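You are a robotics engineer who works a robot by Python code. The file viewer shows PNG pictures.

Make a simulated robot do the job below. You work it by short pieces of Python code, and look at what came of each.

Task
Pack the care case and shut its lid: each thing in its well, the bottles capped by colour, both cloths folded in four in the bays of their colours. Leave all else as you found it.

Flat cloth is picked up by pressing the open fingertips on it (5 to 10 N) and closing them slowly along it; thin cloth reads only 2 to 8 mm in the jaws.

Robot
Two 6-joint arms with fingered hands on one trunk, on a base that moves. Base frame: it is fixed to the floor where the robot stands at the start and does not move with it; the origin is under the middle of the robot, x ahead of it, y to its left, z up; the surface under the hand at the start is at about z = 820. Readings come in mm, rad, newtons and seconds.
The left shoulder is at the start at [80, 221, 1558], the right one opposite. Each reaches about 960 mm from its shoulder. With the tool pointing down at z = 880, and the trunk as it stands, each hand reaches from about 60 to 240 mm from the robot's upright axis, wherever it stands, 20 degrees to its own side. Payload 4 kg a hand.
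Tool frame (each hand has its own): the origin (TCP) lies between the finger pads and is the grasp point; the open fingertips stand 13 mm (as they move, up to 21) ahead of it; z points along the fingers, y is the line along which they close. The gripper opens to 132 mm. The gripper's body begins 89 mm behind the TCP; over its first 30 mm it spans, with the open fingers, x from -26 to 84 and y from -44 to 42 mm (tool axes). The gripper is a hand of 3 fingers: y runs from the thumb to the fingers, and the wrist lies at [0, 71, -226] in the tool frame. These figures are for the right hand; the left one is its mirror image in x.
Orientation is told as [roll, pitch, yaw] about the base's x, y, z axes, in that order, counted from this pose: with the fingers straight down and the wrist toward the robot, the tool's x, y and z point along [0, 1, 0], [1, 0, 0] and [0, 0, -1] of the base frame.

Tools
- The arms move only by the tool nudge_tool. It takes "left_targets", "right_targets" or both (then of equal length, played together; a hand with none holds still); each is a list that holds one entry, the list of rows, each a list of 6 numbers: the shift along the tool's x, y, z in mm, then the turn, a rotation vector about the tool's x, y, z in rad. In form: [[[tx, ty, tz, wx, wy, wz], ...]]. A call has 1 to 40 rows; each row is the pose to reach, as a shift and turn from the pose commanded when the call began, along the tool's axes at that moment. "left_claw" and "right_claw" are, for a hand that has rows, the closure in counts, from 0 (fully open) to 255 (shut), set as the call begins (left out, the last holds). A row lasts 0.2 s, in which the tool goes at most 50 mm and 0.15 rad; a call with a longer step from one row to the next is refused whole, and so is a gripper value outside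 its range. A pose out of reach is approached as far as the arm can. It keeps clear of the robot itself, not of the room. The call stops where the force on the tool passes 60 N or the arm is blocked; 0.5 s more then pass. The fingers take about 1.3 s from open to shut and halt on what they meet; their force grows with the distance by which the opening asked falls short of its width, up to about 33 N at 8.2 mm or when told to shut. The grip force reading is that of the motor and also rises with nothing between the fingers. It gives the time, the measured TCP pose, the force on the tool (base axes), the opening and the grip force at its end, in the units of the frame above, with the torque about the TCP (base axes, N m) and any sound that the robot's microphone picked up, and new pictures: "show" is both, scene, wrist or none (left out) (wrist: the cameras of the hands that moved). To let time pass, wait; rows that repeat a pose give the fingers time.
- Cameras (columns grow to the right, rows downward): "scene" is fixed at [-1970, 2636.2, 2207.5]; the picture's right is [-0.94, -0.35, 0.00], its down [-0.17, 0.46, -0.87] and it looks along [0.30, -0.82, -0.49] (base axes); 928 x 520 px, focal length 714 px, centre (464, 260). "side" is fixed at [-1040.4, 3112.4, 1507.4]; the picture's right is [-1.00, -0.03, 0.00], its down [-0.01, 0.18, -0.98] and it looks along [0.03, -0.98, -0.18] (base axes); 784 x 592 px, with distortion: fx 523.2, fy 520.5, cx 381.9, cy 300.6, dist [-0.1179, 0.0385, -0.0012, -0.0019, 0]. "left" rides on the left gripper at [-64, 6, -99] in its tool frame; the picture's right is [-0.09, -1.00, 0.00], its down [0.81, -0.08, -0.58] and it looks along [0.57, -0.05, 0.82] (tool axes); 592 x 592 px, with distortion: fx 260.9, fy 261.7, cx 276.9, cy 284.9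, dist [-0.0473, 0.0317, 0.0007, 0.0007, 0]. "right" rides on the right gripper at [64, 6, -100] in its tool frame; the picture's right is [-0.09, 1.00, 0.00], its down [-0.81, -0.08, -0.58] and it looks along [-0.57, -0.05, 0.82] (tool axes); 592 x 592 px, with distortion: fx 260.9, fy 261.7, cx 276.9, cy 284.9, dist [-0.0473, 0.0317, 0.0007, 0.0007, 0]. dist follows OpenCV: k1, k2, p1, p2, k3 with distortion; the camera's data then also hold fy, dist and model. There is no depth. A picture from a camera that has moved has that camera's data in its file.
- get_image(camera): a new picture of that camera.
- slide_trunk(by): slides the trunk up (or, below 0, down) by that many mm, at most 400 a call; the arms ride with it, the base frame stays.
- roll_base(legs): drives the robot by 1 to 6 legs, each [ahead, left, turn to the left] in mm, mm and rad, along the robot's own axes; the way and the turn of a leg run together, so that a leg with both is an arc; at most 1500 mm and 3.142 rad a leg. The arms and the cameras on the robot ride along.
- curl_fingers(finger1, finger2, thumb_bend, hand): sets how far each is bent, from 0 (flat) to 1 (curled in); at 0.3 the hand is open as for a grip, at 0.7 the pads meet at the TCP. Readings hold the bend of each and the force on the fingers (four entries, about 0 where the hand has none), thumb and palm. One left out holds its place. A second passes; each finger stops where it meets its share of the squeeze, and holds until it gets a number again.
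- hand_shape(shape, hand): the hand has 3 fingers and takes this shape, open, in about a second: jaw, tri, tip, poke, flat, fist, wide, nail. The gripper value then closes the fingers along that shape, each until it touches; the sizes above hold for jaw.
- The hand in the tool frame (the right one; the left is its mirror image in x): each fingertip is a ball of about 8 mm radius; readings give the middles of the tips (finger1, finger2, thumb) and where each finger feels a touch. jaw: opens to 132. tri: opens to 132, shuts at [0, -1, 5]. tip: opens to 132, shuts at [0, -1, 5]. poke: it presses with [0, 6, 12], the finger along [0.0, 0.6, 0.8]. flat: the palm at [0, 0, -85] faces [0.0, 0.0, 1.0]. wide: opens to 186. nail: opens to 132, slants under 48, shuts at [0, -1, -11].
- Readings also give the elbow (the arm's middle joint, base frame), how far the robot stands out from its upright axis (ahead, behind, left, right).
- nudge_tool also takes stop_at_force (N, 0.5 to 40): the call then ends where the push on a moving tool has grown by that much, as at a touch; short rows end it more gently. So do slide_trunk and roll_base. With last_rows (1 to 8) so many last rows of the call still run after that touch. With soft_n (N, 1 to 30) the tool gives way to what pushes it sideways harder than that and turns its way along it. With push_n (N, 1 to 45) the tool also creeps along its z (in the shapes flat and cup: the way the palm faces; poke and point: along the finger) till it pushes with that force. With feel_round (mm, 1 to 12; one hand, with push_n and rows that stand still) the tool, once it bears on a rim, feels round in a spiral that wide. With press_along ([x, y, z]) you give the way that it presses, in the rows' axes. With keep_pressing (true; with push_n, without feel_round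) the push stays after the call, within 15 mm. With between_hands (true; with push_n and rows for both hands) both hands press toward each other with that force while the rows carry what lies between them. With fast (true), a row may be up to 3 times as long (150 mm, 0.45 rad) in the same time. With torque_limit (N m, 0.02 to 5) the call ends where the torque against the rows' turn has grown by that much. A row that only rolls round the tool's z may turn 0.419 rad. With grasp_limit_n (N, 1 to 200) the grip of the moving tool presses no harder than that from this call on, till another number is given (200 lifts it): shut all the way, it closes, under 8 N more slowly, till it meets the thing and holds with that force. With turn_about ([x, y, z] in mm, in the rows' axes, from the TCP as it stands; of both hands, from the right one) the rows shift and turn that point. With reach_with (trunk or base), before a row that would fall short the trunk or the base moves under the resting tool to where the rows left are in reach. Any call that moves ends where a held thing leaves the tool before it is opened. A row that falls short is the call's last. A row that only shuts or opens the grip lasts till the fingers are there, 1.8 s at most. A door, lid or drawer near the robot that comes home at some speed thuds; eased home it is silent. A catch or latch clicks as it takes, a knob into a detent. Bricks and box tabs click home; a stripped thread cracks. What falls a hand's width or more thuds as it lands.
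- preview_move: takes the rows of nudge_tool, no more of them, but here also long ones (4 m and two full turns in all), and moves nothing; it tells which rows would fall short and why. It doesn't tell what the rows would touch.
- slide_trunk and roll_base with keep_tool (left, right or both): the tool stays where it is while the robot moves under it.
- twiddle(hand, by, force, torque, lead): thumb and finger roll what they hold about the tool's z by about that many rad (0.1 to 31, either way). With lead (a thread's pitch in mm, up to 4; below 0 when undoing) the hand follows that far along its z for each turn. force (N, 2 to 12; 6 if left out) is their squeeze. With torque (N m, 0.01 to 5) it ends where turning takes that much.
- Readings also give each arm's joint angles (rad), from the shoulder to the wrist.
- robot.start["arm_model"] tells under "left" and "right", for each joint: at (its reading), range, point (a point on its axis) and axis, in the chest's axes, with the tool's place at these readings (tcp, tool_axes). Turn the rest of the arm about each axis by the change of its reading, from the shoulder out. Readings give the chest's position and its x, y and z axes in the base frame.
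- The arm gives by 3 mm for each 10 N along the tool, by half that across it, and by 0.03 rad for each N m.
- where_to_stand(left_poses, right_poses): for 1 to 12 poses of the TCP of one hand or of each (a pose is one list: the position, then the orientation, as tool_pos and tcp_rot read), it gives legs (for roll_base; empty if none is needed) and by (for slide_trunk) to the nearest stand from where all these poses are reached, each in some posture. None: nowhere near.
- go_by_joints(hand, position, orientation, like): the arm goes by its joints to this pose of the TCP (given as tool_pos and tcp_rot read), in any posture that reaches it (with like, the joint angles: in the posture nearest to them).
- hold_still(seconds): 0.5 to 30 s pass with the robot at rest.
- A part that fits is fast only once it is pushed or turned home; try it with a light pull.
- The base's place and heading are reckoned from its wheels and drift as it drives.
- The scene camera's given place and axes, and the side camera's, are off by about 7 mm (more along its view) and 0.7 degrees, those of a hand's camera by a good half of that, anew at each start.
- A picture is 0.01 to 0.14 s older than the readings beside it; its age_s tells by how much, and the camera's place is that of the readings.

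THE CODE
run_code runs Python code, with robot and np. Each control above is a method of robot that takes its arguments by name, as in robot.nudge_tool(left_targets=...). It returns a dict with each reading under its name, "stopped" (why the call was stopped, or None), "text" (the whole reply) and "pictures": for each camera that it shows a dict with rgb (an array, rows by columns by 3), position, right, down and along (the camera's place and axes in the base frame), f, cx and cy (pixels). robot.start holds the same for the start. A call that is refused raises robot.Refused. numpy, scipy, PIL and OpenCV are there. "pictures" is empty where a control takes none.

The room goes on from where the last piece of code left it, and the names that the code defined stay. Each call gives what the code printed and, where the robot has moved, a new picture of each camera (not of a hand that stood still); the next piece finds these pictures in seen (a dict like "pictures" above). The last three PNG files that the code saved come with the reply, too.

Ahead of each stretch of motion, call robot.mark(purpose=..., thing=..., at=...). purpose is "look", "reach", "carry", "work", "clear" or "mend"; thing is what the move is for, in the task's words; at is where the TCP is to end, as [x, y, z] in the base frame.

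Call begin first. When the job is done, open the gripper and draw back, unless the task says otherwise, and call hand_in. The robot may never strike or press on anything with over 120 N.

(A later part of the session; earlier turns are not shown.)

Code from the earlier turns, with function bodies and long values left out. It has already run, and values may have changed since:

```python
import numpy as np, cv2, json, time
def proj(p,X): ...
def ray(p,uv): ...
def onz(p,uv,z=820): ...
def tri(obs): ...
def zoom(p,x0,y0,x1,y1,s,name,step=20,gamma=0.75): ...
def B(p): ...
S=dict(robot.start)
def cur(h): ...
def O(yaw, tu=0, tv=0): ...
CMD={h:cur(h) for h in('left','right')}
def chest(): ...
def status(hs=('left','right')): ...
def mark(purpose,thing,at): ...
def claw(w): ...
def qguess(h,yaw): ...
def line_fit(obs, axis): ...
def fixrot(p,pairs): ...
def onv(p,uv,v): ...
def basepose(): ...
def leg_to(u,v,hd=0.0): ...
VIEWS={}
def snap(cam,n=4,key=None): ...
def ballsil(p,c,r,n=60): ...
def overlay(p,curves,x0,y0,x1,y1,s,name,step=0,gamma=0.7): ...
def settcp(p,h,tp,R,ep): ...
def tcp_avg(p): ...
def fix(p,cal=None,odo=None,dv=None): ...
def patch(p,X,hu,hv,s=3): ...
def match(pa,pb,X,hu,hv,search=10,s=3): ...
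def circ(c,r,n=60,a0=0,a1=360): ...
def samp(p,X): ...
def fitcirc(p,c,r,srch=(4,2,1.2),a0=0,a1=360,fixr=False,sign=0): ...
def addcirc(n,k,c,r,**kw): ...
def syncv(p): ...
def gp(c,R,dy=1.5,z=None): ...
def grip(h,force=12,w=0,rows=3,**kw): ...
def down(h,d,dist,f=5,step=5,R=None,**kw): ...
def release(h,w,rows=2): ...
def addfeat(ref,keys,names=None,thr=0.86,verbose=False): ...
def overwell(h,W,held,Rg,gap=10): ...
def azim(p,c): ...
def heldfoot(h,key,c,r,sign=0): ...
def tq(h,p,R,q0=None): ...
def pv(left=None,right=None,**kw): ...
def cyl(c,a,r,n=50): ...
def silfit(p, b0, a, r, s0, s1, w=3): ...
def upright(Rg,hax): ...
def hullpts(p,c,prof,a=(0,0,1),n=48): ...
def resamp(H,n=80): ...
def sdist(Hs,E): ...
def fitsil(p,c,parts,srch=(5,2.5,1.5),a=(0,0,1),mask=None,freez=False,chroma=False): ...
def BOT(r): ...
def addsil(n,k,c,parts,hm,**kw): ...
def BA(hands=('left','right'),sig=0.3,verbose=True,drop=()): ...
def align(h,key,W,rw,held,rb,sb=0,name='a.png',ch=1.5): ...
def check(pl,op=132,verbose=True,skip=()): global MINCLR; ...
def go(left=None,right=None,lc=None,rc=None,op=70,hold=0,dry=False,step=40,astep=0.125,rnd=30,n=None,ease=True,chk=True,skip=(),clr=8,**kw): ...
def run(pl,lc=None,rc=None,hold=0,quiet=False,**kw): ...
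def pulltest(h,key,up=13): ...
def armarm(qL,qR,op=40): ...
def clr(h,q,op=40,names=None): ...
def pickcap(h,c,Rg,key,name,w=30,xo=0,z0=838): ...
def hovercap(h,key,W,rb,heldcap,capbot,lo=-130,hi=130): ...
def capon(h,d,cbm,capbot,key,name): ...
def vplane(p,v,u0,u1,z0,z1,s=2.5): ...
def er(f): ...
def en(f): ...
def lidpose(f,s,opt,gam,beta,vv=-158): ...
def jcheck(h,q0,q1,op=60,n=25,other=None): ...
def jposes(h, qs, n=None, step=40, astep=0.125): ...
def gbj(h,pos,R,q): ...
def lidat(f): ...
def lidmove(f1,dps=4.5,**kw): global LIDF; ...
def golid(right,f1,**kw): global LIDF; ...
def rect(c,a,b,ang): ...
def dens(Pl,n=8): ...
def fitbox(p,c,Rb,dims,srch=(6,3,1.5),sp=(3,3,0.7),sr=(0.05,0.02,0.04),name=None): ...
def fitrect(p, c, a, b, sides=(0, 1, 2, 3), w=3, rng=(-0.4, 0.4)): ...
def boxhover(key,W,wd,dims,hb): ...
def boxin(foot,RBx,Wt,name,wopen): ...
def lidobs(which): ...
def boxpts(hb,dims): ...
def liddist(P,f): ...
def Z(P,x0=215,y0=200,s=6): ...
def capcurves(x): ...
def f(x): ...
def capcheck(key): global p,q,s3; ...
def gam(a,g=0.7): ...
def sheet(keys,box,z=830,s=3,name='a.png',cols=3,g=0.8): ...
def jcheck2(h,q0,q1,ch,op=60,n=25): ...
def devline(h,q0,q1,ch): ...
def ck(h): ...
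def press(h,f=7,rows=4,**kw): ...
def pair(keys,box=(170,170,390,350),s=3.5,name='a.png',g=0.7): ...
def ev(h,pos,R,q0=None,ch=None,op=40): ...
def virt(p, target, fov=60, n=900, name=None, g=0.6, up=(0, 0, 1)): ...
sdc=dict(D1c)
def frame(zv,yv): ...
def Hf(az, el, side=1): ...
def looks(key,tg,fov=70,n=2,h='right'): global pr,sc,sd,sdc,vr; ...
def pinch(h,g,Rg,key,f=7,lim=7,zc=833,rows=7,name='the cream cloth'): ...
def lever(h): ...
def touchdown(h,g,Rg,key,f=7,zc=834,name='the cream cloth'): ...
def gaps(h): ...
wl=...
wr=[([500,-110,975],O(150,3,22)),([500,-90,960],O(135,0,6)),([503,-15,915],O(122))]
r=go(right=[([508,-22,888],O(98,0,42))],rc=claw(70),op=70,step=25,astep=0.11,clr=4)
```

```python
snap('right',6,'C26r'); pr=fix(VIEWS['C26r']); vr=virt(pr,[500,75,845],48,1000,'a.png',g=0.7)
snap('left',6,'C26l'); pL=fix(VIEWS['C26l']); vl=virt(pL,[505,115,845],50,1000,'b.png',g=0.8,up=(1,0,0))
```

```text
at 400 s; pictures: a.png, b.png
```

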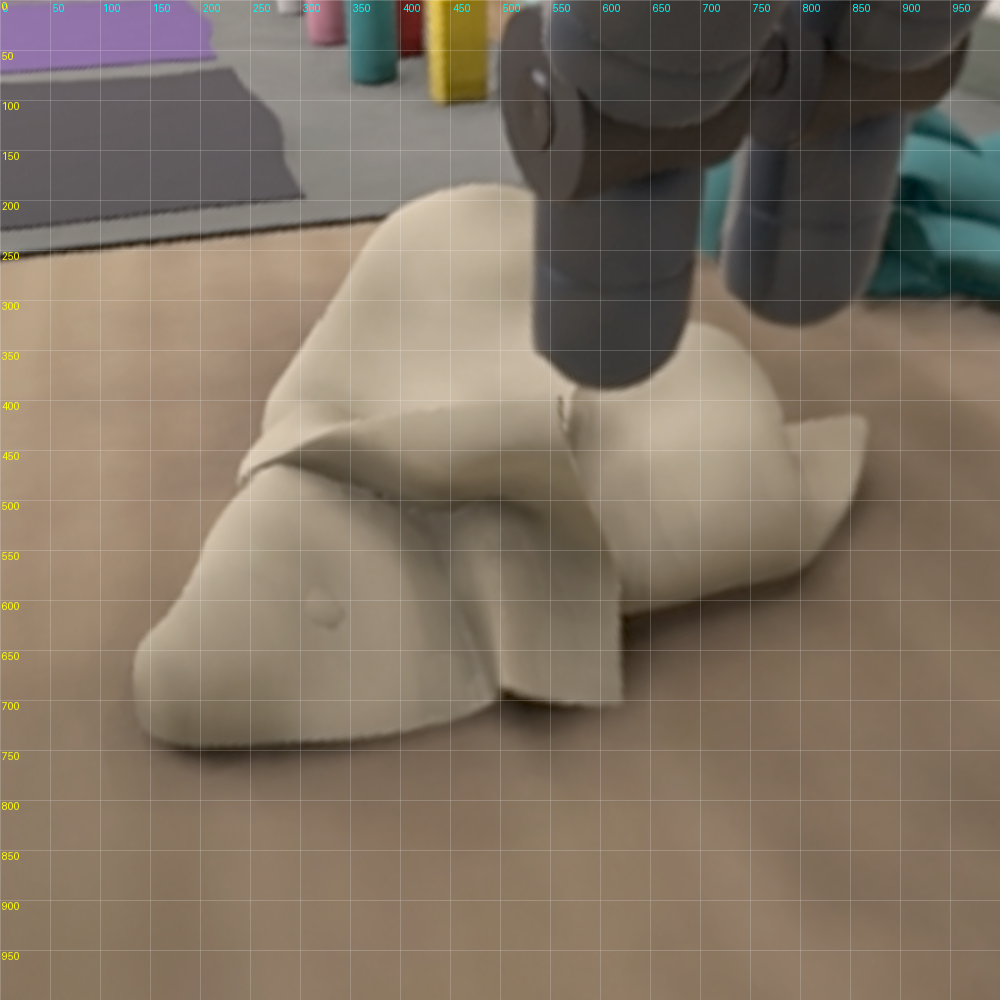

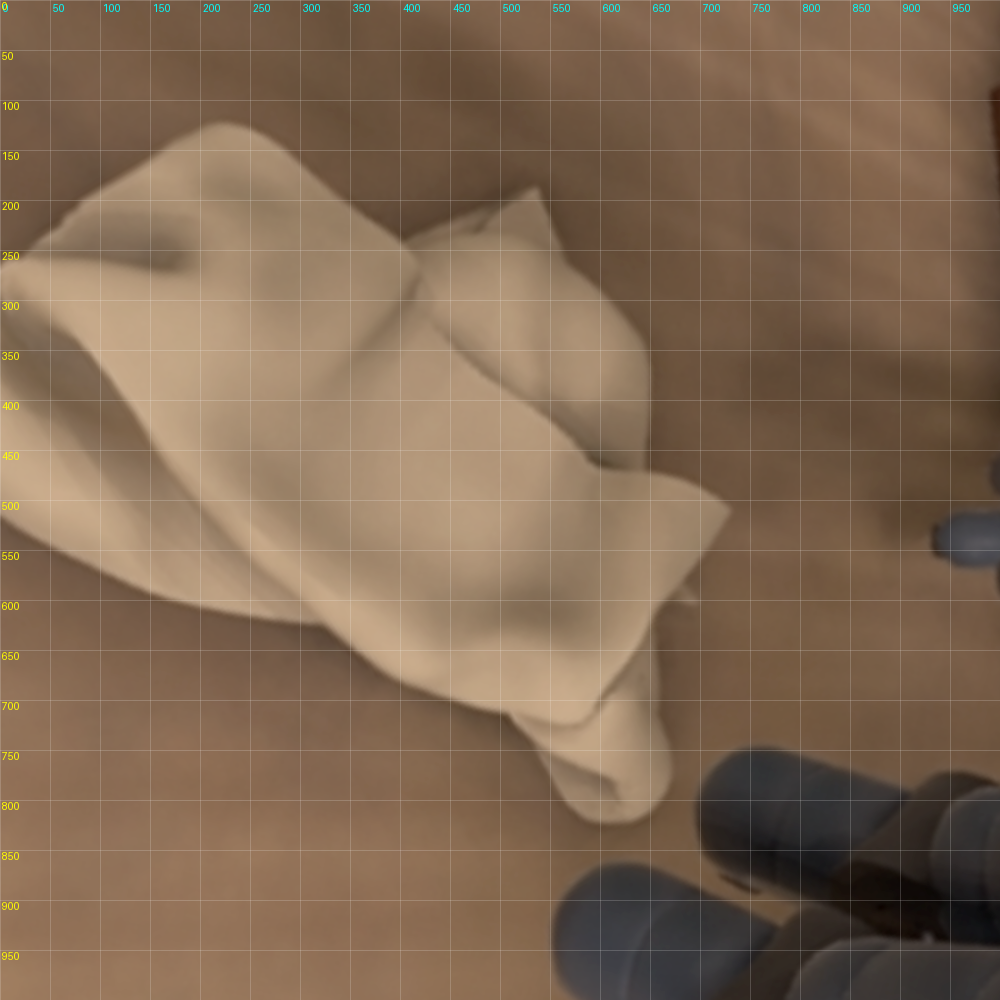

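```python
print('A tip',tri([(vr,(556,399)),(vl,(731,511))]))
print('edge near',tri([(vr,(400,412)),(vl,(655,612))]))
print('edge end',tri([(vr,(240,478)),(vl,(570,725))]))
print('B tip',tri([(vr,(621,705)),(vl,(697,603))]), onz(vr,(621,705),821))
print('C tip',tri([(vr,(864,418)),(vl,(537,188))]))
d=ray(vl,(595,465))[0]; P=np.array([vl['position']+d*(z-vl['position'][2])/d[2] for z in(835,845,855,865)]); print(P.round(0),proj(vr,P).round(0))
print(cur('right'),S['right_fingertips'])
```

```text
A tip (array([505.51,  66.18, 867.84]), [[-6.4, 3.1], [1.8, -4.7]])
edge near (array([482.81,  83.7 , 860.41]), [[-10.7, 3.5], [1.7, -8.6]])
edge end (array([456.93,  96.57, 845.37]), [[-1.5, 0.3], [0.0, -1.3]])
B tip (array([497.97,  34.89, 828.02]), [[-52.2, 18.9], [9.4, -30.3]]) [510.9   43.17 821.  ]
C tip (array([590.88,  96.49, 835.09]), [[-1.4, 1.0], [0.8, -1.3]])
[[520.  79. 835.]
 [517.  88. 845.]
 [514.  96. 855.]
 [510. 104. 865.]] [[594. 515.]
 [563. 451.]
 [533. 388.]
 [502. 325.]]
(array([506.53, -23.33, 885.7 ]), array([[-0.99, -0.14, -0.  ],
       [-0.11,  0.73,  0.67],
       [-0.09,  0.66, -0.74]])) [[12.1, 41.8, 4.5], [-11.8, 43.7, 5.5], [0.1, -44.5, 3.6]]
at 400 s; pictures: none, as the robot has not moved
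```

```python
syncv(VIEWS['C26r']); Rg=O(93,0,48); At=np.array([505.5,66,868]); dg=np.array([-0.24,0.82,-0.52]); G=At+dg*21
g=G-Rg@[0,0,4.5]; print(g,Rg)
mark('reach','the cream cloth',g)
r=go(left=[([500,235,985],O(-155,0,-20))],right=[(g-dg*75+[0,0,2],Rg),(g-dg*42,Rg)],rc=claw(20),op=25,step=22,rnd=15,clr=2)
if r:
    q=snap('right',3,'C27r'); pr=fix(q); t,R=pr['tcpc']
    _=overlay(pr,[proj(pr,np.array([[457,97,845],[483,84,860],At,[517,88,845]])),proj(pr,np.array([t+R@[0,0,4.5],G]))],200,170,380,330,5.5,'a.png',step=0,gamma=0.65)
    print(t,R.T@(At-t))
```

```text
[500.46  79.88 860.09] [[-1.   -0.05  0.  ]
 [-0.04  0.67  0.74]
 [-0.04  0.74 -0.67]]
left 6 rows; ikerr 0.000 margin 0.15 dq 0.11 qend [ 0.29 -0.18  2.17  0.17 -1.39 -2.85] {}
right 6 rows; ikerr 0.000 margin 0.41 dq 0.04 qend [-0.44  0.04  1.59  0.11 -1.53 -1.17] {'bench': (36, 'fing', 5)}
left pos [497.7 234.8 982.1] rpy [  17.9   -8.2 -155.9] F [ 0.  -0.3  0.5] M [-0.    0.03  0.  ] w 98.9 gf 0.0 dcmd [-2.3 -0.2 -2.9]
right pos [509.9  46.8 881.1] rpy [ -3.2 -47.6  94.4] F [ 0.1  0.2 -0.5] M [-0.01  0.01  0.  ] w 21.8 gf 0.0 dcmd [-0.6  1.4 -0.8]
[509.88  47.1  881.04] [ 4.19  3.3  22.76]
at 402 s; pictures: scene, right, left, side, a.png
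```

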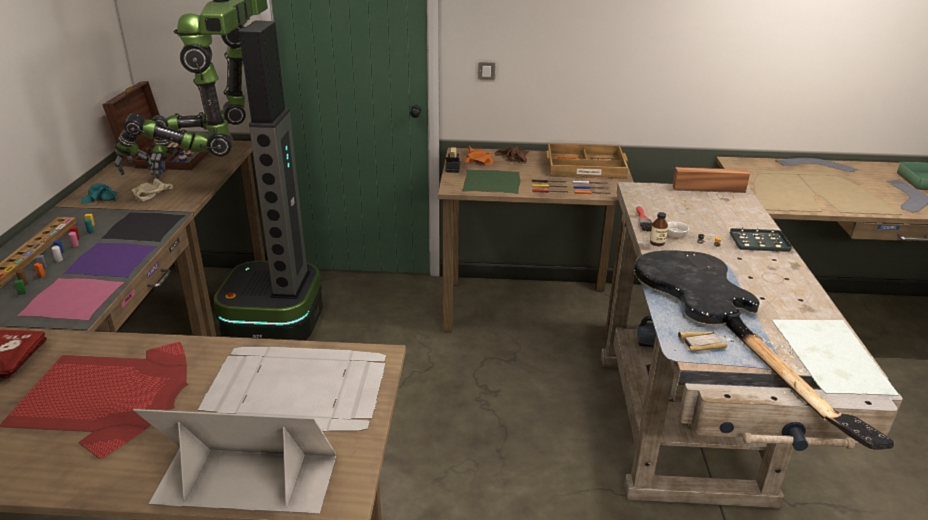

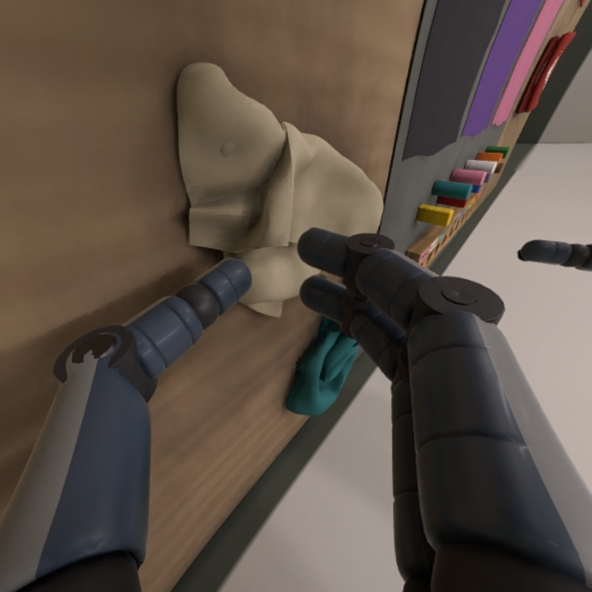

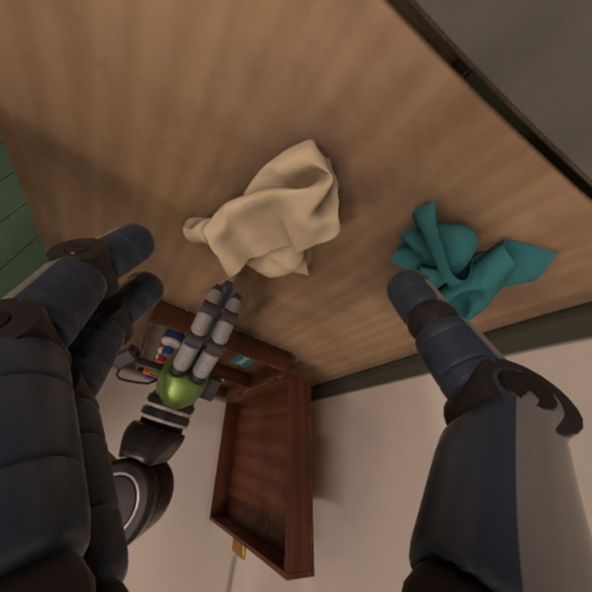

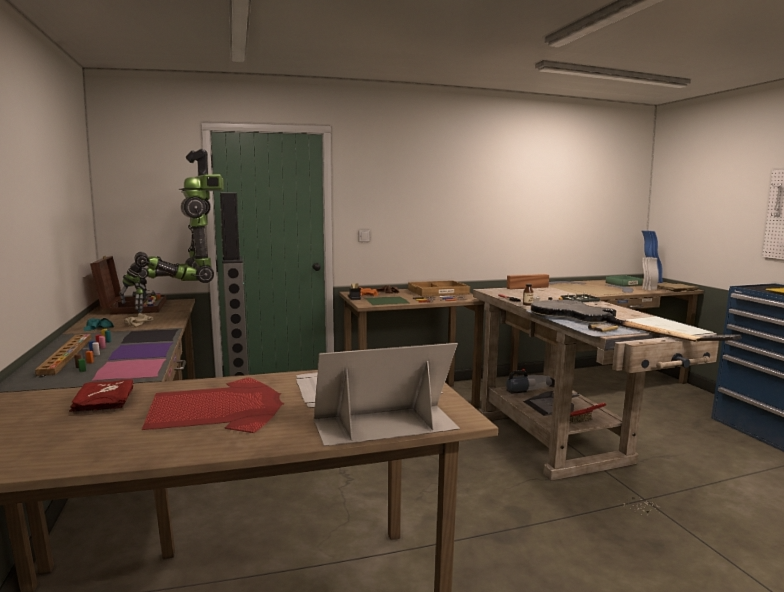

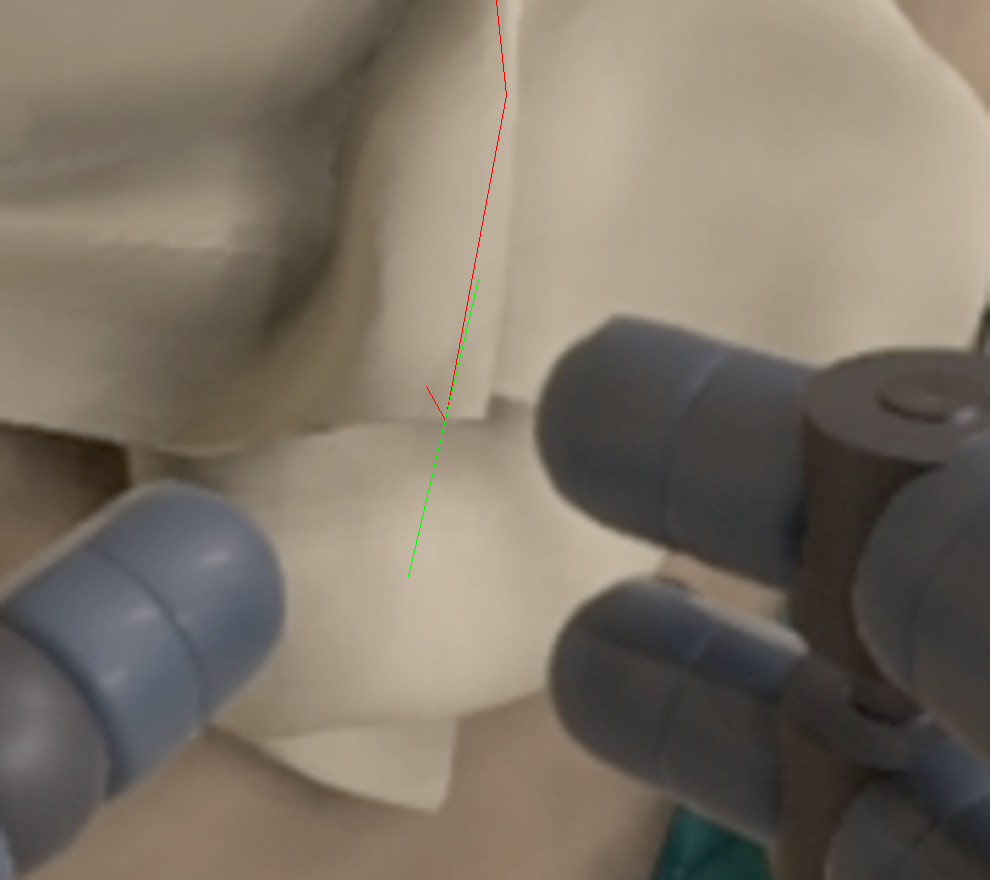

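```python
syncv(q); t,R=CMD['right']; g2=g+Rg[:,1]*2.5
mark('reach','the cream cloth',g2)
r=run({'right':[(t+(g2-t)*f,Rg) for f in(0.25,0.55,0.8,0.95,1)]},quiet=True)
snap('right',1,'C28a')
r=run({'right':[(g2,Rg)]*8},rc=255,grasp_limit_n=7); print(S['right_fingertips'],gaps('right'))
snap('right',1,'C28b'); pair(('C28a','C28b'))
```

```text
right pos [500.8  81.1 862. ] rpy [ -3.2 -48.   94.4] F [ 0.1 -0.7  0.9] M [-0.01 -0.04  0.04] w 0.0 gf 6.9 dcmd [ 0.5 -0.4  0.1]
[[12.0, 0.7, 5.2], [-12.4, 4.6, 6.7], [0.1, -6.3, 4.9]] [ 7.  10.9]
at 406 s; pictures: scene, right, side, a.png
```

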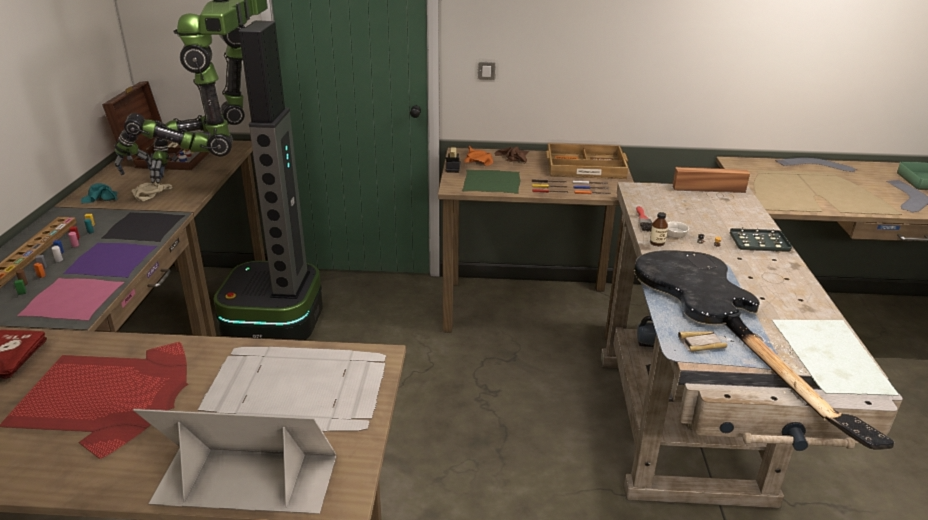

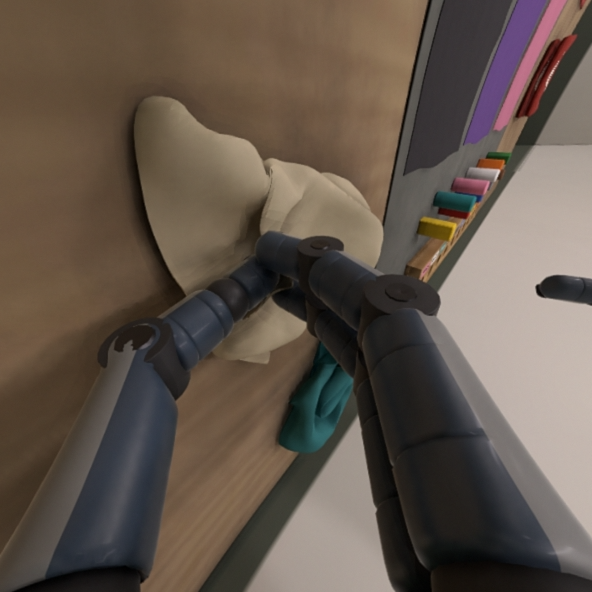

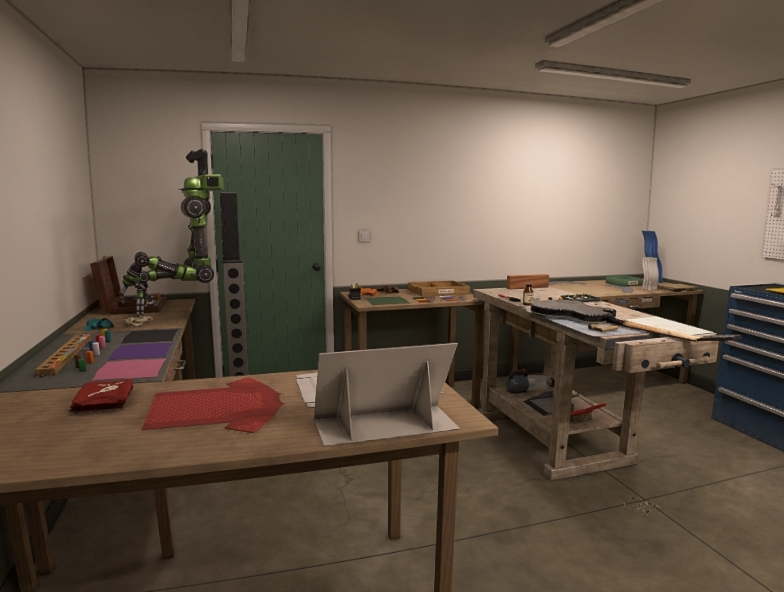

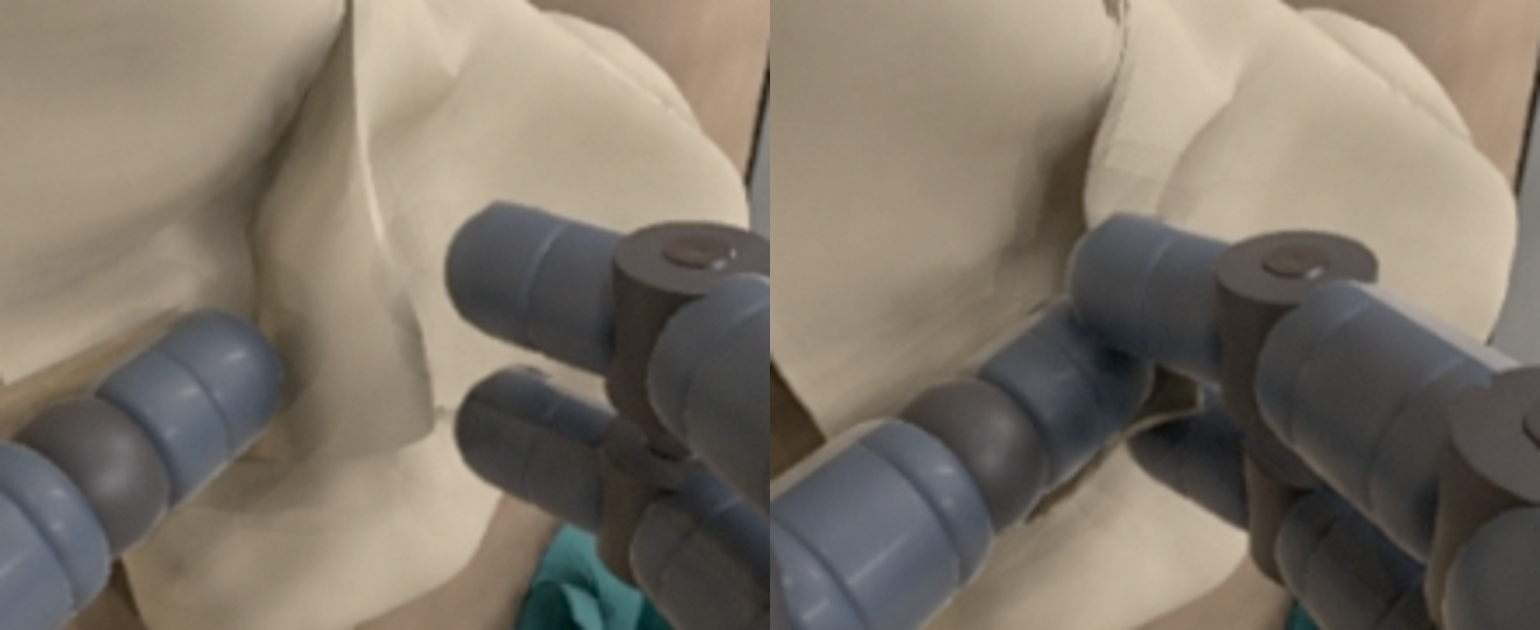

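```python
t,R=CMD['right']; mark('carry','the cream cloth',t+[0,0,75])
r=go(right=[(t+[0,-2,25],O(96,0,44)),(t+[0,0,78],O(108,0,32))],op=10,step=16,astep=0.08,rnd=10)
print(S['right_fingertips'],gaps('right'))
q=snap('left',2,'C29l'); _=zoom(q,140,120,360,340,4.5,'a.png',step=0,gamma=0.7)
q=snap('right',2,'C29r'); _=zoom(q,190,180,380,360,5,'b.png',step=0,gamma=0.6)
```

```text
right 8 rows; ikerr 0.000 margin 0.25 dq 0.05 qend [-0.67  0.11  1.73 -0.21 -1.75 -1.21] {'bench': (29, 'fing', 0)}
right pos [501.5  82.1 941.1] rpy [-11.  -30.4 111.1] F [-0.9  0.2  0.2] M [ 0.01 -0.01  0.  ] w 0.0 gf 6.7 dcmd [1.1 0.5 1.2]
[[12.0, 0.7, 5.2], [-12.4, 4.6, 6.7], [0.1, -6.3, 4.9]] [ 7.  10.9]
at 408 s; pictures: scene, right, side, a.png, b.png
```

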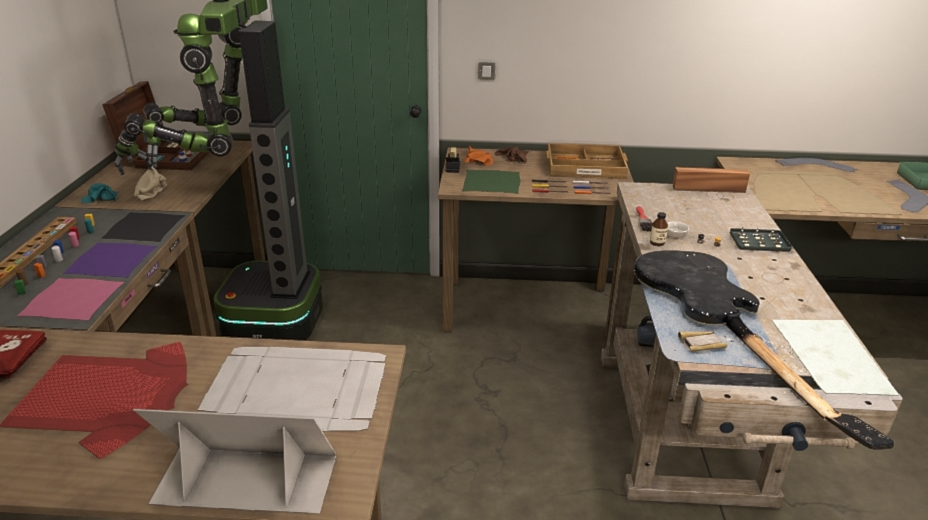

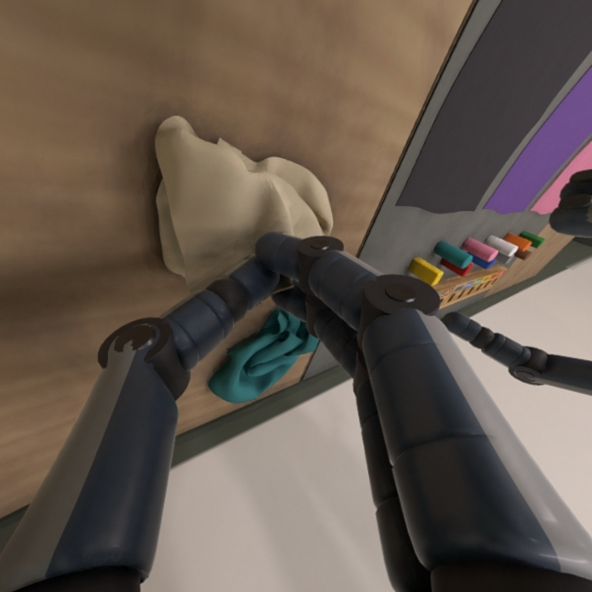

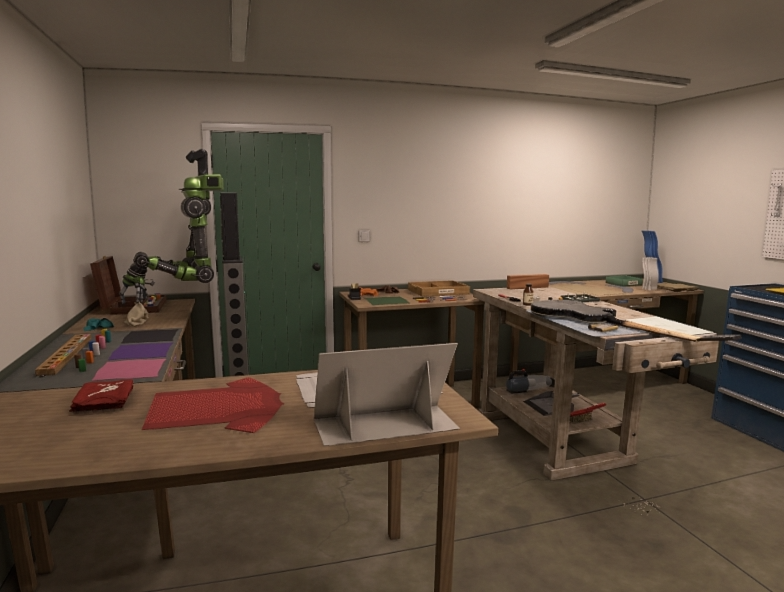

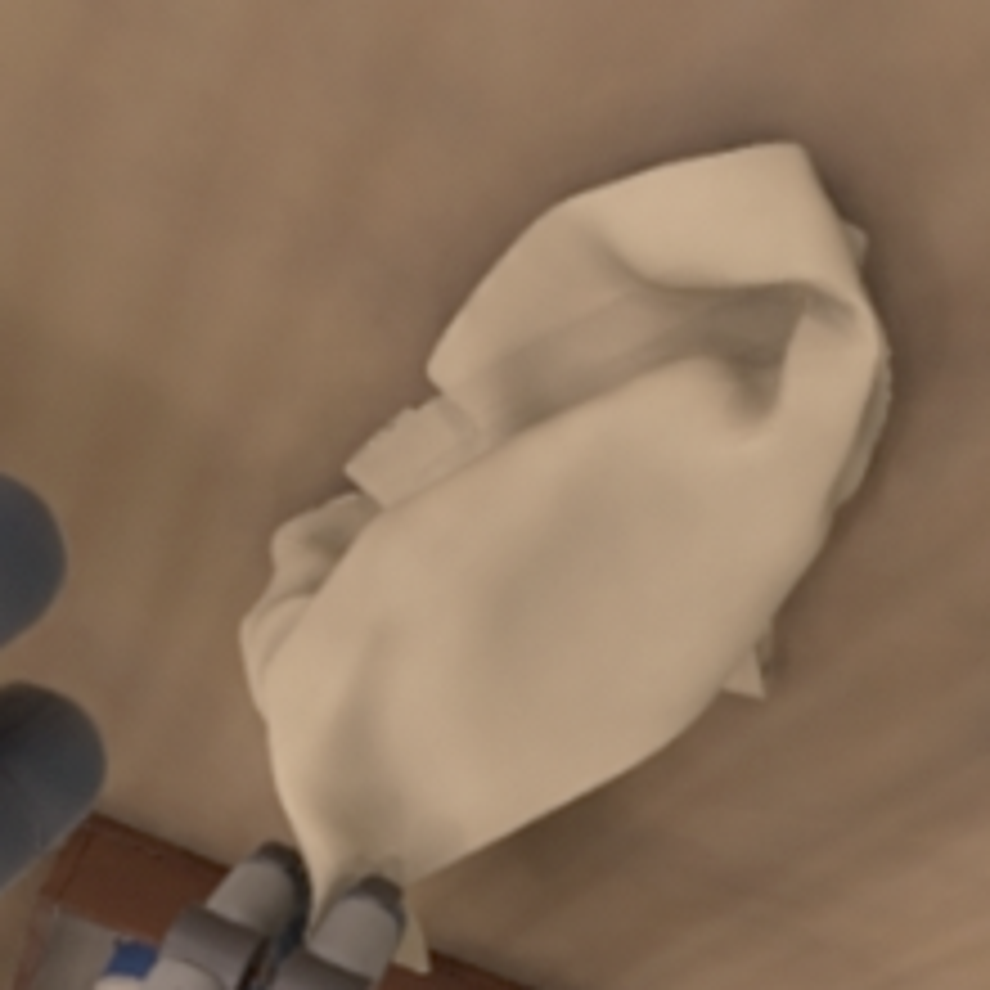

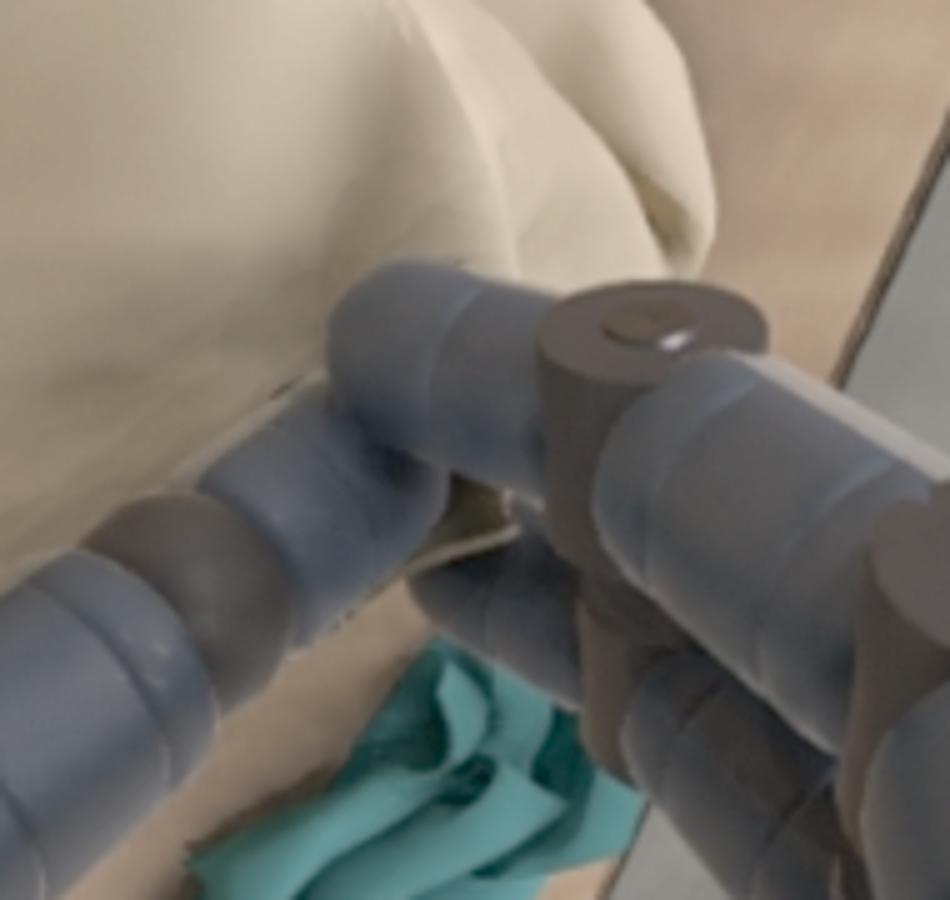

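```python
mark('carry','the cream cloth',[565,-10,1175])
r=go(right=[([520,50,1040],O(130,5,20)),([565,-10,1178],O(172,8,6))],left=[([515,200,985],Hf(-76,44,-1))],lc=claw(70),op=70,step=25,astep=0.09)
if r:
    print(gaps('right')); looks('C30',[565,0,1020],fov=65,h='left')
    sc=snap('scene',2); _=zoom(sc,115,100,175,185,11,'c.png',step=5,gamma=0.6)
```

```text
left 17 rows; ikerr 0.159 margin 0.00 dq 0.04 qend [ 0.5  -0.23  2.02  0.84 -1.21 -3.  ] {}
right 17 rows; ikerr 0.000 margin 0.18 dq 0.10 qend [-0.6   0.32  2.2  -0.45 -1.77 -2.63] {}
 arm-arm (76, 'fing', 'fing', 0)
NOT RUN: ik
at 408 s; pictures: none, as the robot has not moved
```

```python
r=go(right=[([525,35,1040],O(130,5,20)),([580,-45,1182],O(170,8,4))],left=[([520,150,985],Hf(-68,46,-1))],lc=claw(70),op=70,step=25,astep=0.09)
if r:
    print(gaps('right')); looks('C30',[580,-35,1020],fov=65,h='left')
    sc=snap('scene',2); _=zoom(sc,115,100,175,185,11,'c.png',step=5,gamma=0.6)
```

```text
left 16 rows; ikerr 0.000 margin 0.14 dq 0.03 qend [ 0.27 -0.34  2.12  0.58 -0.97 -2.86] {}
right 16 rows; ikerr 0.000 margin 0.19 dq 0.11 qend [-0.53  0.33  2.21 -0.44 -1.79 -2.68] {}
 arm-arm (75, 'fing', 'fing', 1)
left pos [517.8 149.4 981.5] rpy [  43.7    0.2 -157.7] F [0.2 0.2 0. ] M [-0.02 -0.04 -0.01] w 69.6 gf 0.1 dcmd [-2.2 -0.6 -3.5]
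right pos [ 580.6  -46.2 1182.7] rpy [ -5.6   7.2 169.9] F [ 0.3 -0.4 -1. ] M [0.03 0.   0.  ] w 0.0 gf 7.1 dcmd [ 0.6 -1.2  0.7]
[ 7.4 11.3]
at 414 s; pictures: scene, right, left, side, a.png, b.png, c.png
```

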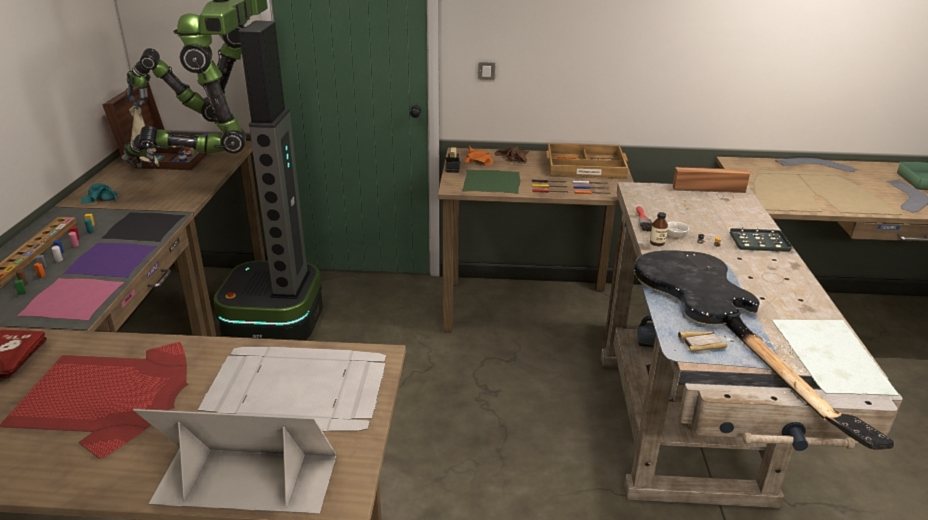

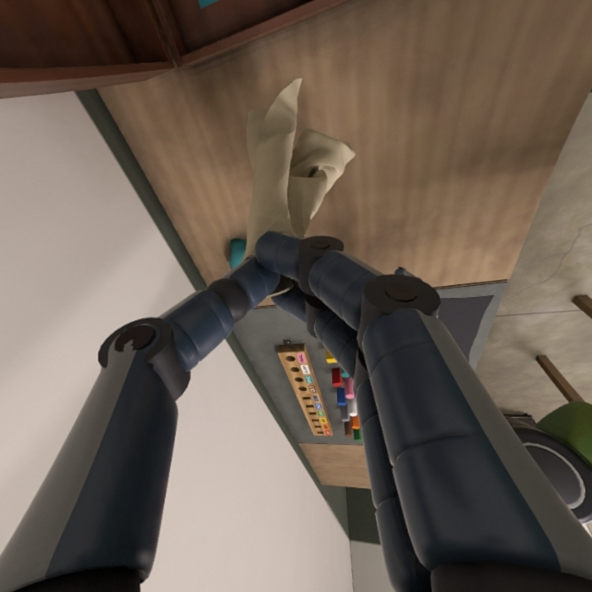

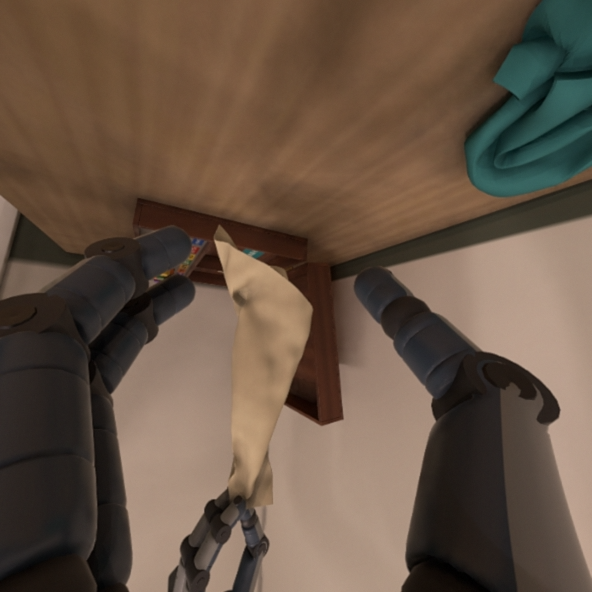

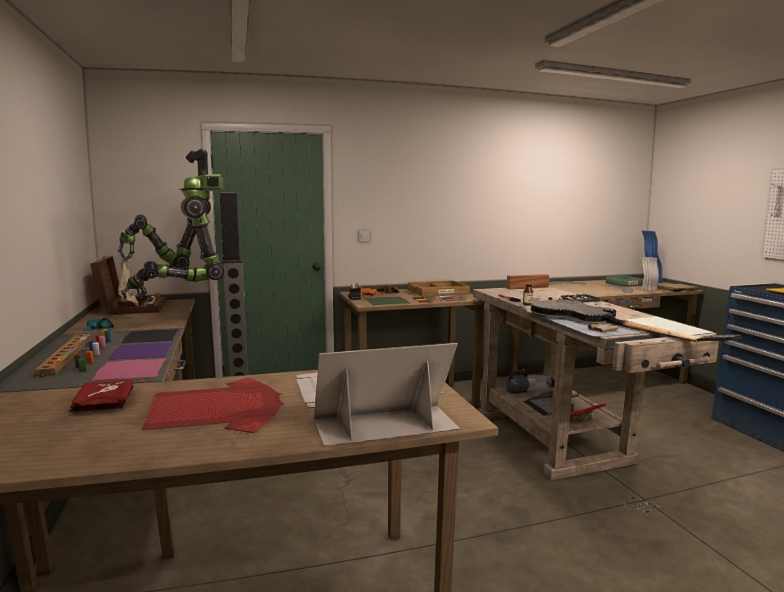

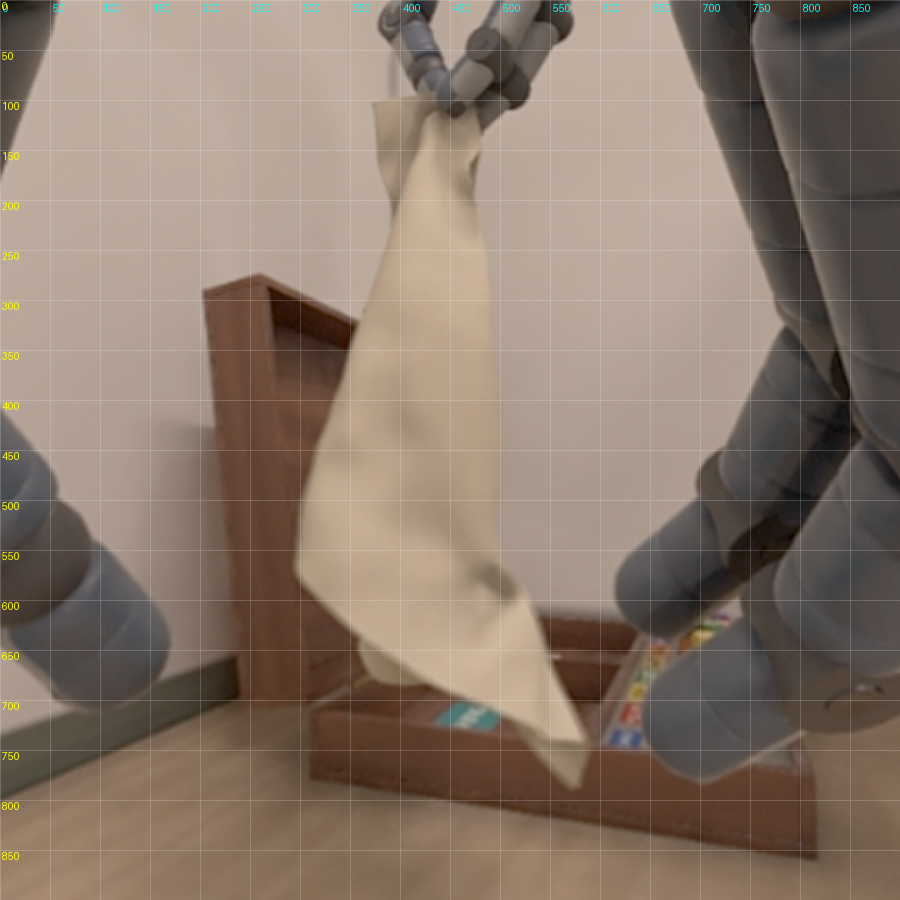

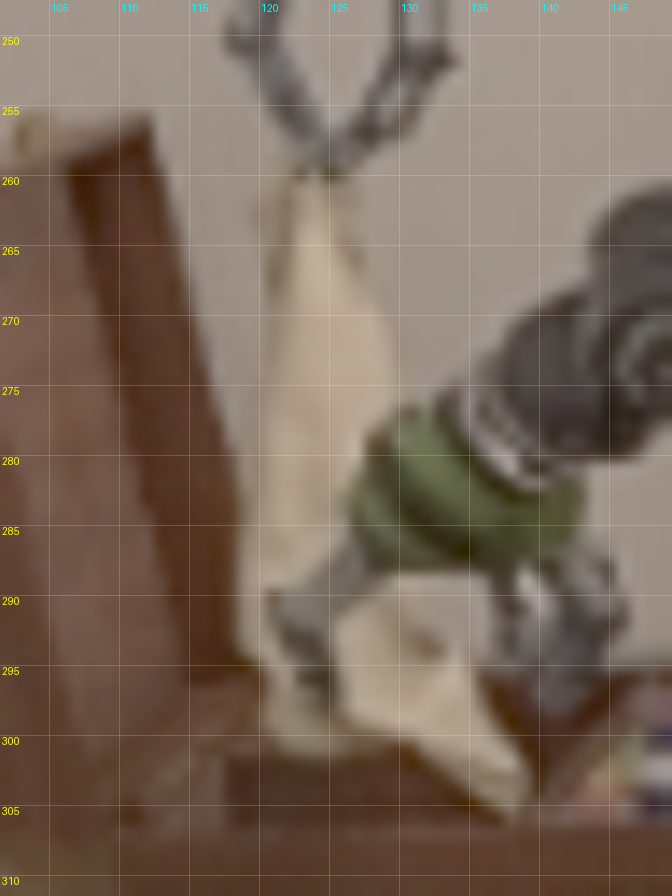

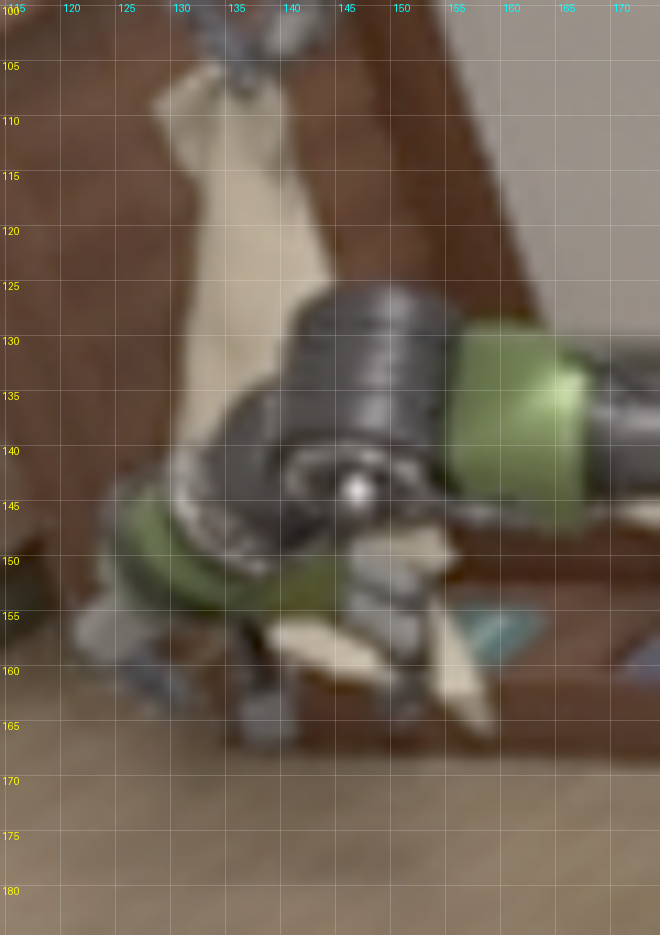

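```python
vL0=vr
print('X',tri([(vr,(296,572)),(sdc,(118.4,294.3))]))
print('far',tri([(vr,(578,790)),(sdc,(138,306.5))]))
print('A',tri([(vr,(373,102)),(sdc,(119.3,262.5))]))
print('dimple',tri([(vr,(500,585)),(sdc,(132,293.5))]))
print('grip',proj(sdc,cur('right')[0]+cur('right')[1]@[0,0,12]))
ch=chest()
for X in([610,20,975],[560,20,975],[560,70,975]):
  for az in(-135,-150,-165,-180):
    line=[]
    for el in(20,35,50,65):
        q_,e,m,w=ev('left',X,Hf(az,el,-1),q0=[-0.2,0.3,0,1.3,1.1,-1.6,2.6]); line.append((round(e,2),m,w))
    print(X,az,line)
```

```text
X (array([622.62,  15.47, 972.85]), [[0.3, -1.8], [-0.0, 0.1]])
far (array([528.84, -44.48, 883.12]), [[-0.0, -0.0], [0.0, -0.0]])
A (array([ 604.15,   -5.04, 1160.75]), [[-4.0, 1.8], [0.3, -0.1]])
dimple (array([551.69, -14.98, 968.33]), [[1.1, -3.8], [-0.1, 0.2]])
grip [[124.7 259.8]]
[610, 20, 975] -135 [(np.float64(0.0), np.float64(0.41), {}), (np.float64(0.0), np.float64(0.32), {}), (np.float64(0.0), np.float64(0.3), {}), (np.float64(0.0), np.float64(0.3), {})]
[610, 20, 975] -150 [(np.float64(0.08), np.float64(0.26), {}), (np.float64(0.0), np.float64(0.33), {}), (np.float64(0.0), np.float64(0.36), {}), (np.float64(0.0), np.float64(0.42), {})]
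[610, 20, 975] -165 [(np.float64(0.2), np.float64(0.05), {}), (np.float64(0.03), np.float64(0.0), {'backwall': 27}), (np.float64(0.0), np.float64(0.24), {}), (np.float64(0.0), np.float64(0.29), {})]
[610, 20, 975] -180 [(np.float64(0.24), np.float64(0.0), {}), (np.float64(0.12), np.float64(0.03), {}), (np.float64(0.0), np.float64(0.14), {}), (np.float64(0.0), np.float64(0.15), {})]
[560, 20, 975] -135 [(np.float64(0.0), np.float64(0.28), {}), (np.float64(0.0), np.float64(0.25), {}), (np.float64(0.0), np.float64(0.25), {}), (np.float64(0.0), np.float64(0.26), {})]
[560, 20, 975] -150 [(np.float64(0.0), np.float64(0.25), {}), (np.float64(0.0), np.float64(0.28), {}), (np.float64(0.0), np.float64(0.32), {}), (np.float64(0.0), np.float64(0.39), {})]
[560, 20, 975] -165 [(np.float64(0.06), np.float64(0.09), {}), (np.float64(0.0), np.float64(0.15), {}), (np.float64(0.0), np.float64(0.18), {}), (np.float64(0.0), np.float64(0.25), {})]
[560, 20, 975] -180 [(np.float64(0.12), np.float64(0.0), {}), (np.float64(0.0), np.float64(0.07), {}), (np.float64(0.0), np.float64(0.05), {}), (np.float64(0.0), np.float64(0.11), {})]
[560, 70, 975] -135 [(np.float64(0.0), np.float64(0.3), {}), (np.float64(0.0), np.float64(0.3), {}), (np.float64(0.0), np.float64(0.31), {}), (np.float64(0.0), np.float64(0.34), {})]
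[560, 70, 975] -150 [(np.float64(0.0), np.float64(0.17), {}), (np.float64(0.0), np.float64(0.19), {}), (np.float64(0.0), np.float64(0.24), {}), (np.float64(0.0), np.float64(0.32), {})]
[560, 70, 975] -165 [(np.float64(0.06), np.float64(0.0), {}), (np.float64(0.0), np.float64(0.07), {}), (np.float64(0.0), np.float64(0.1), {}), (np.float64(0.0), np.float64(0.17), {})]
[560, 70, 975] -180 [(np.float64(0.11), np.float64(0.0), {}), (np.float64(0.03), np.float64(0.0), {}), (np.float64(0.04), np.float64(0.0), {}), (np.float64(0.0), np.float64(0.03), {})]
at 414 s; pictures: none, as the robot has not moved
```

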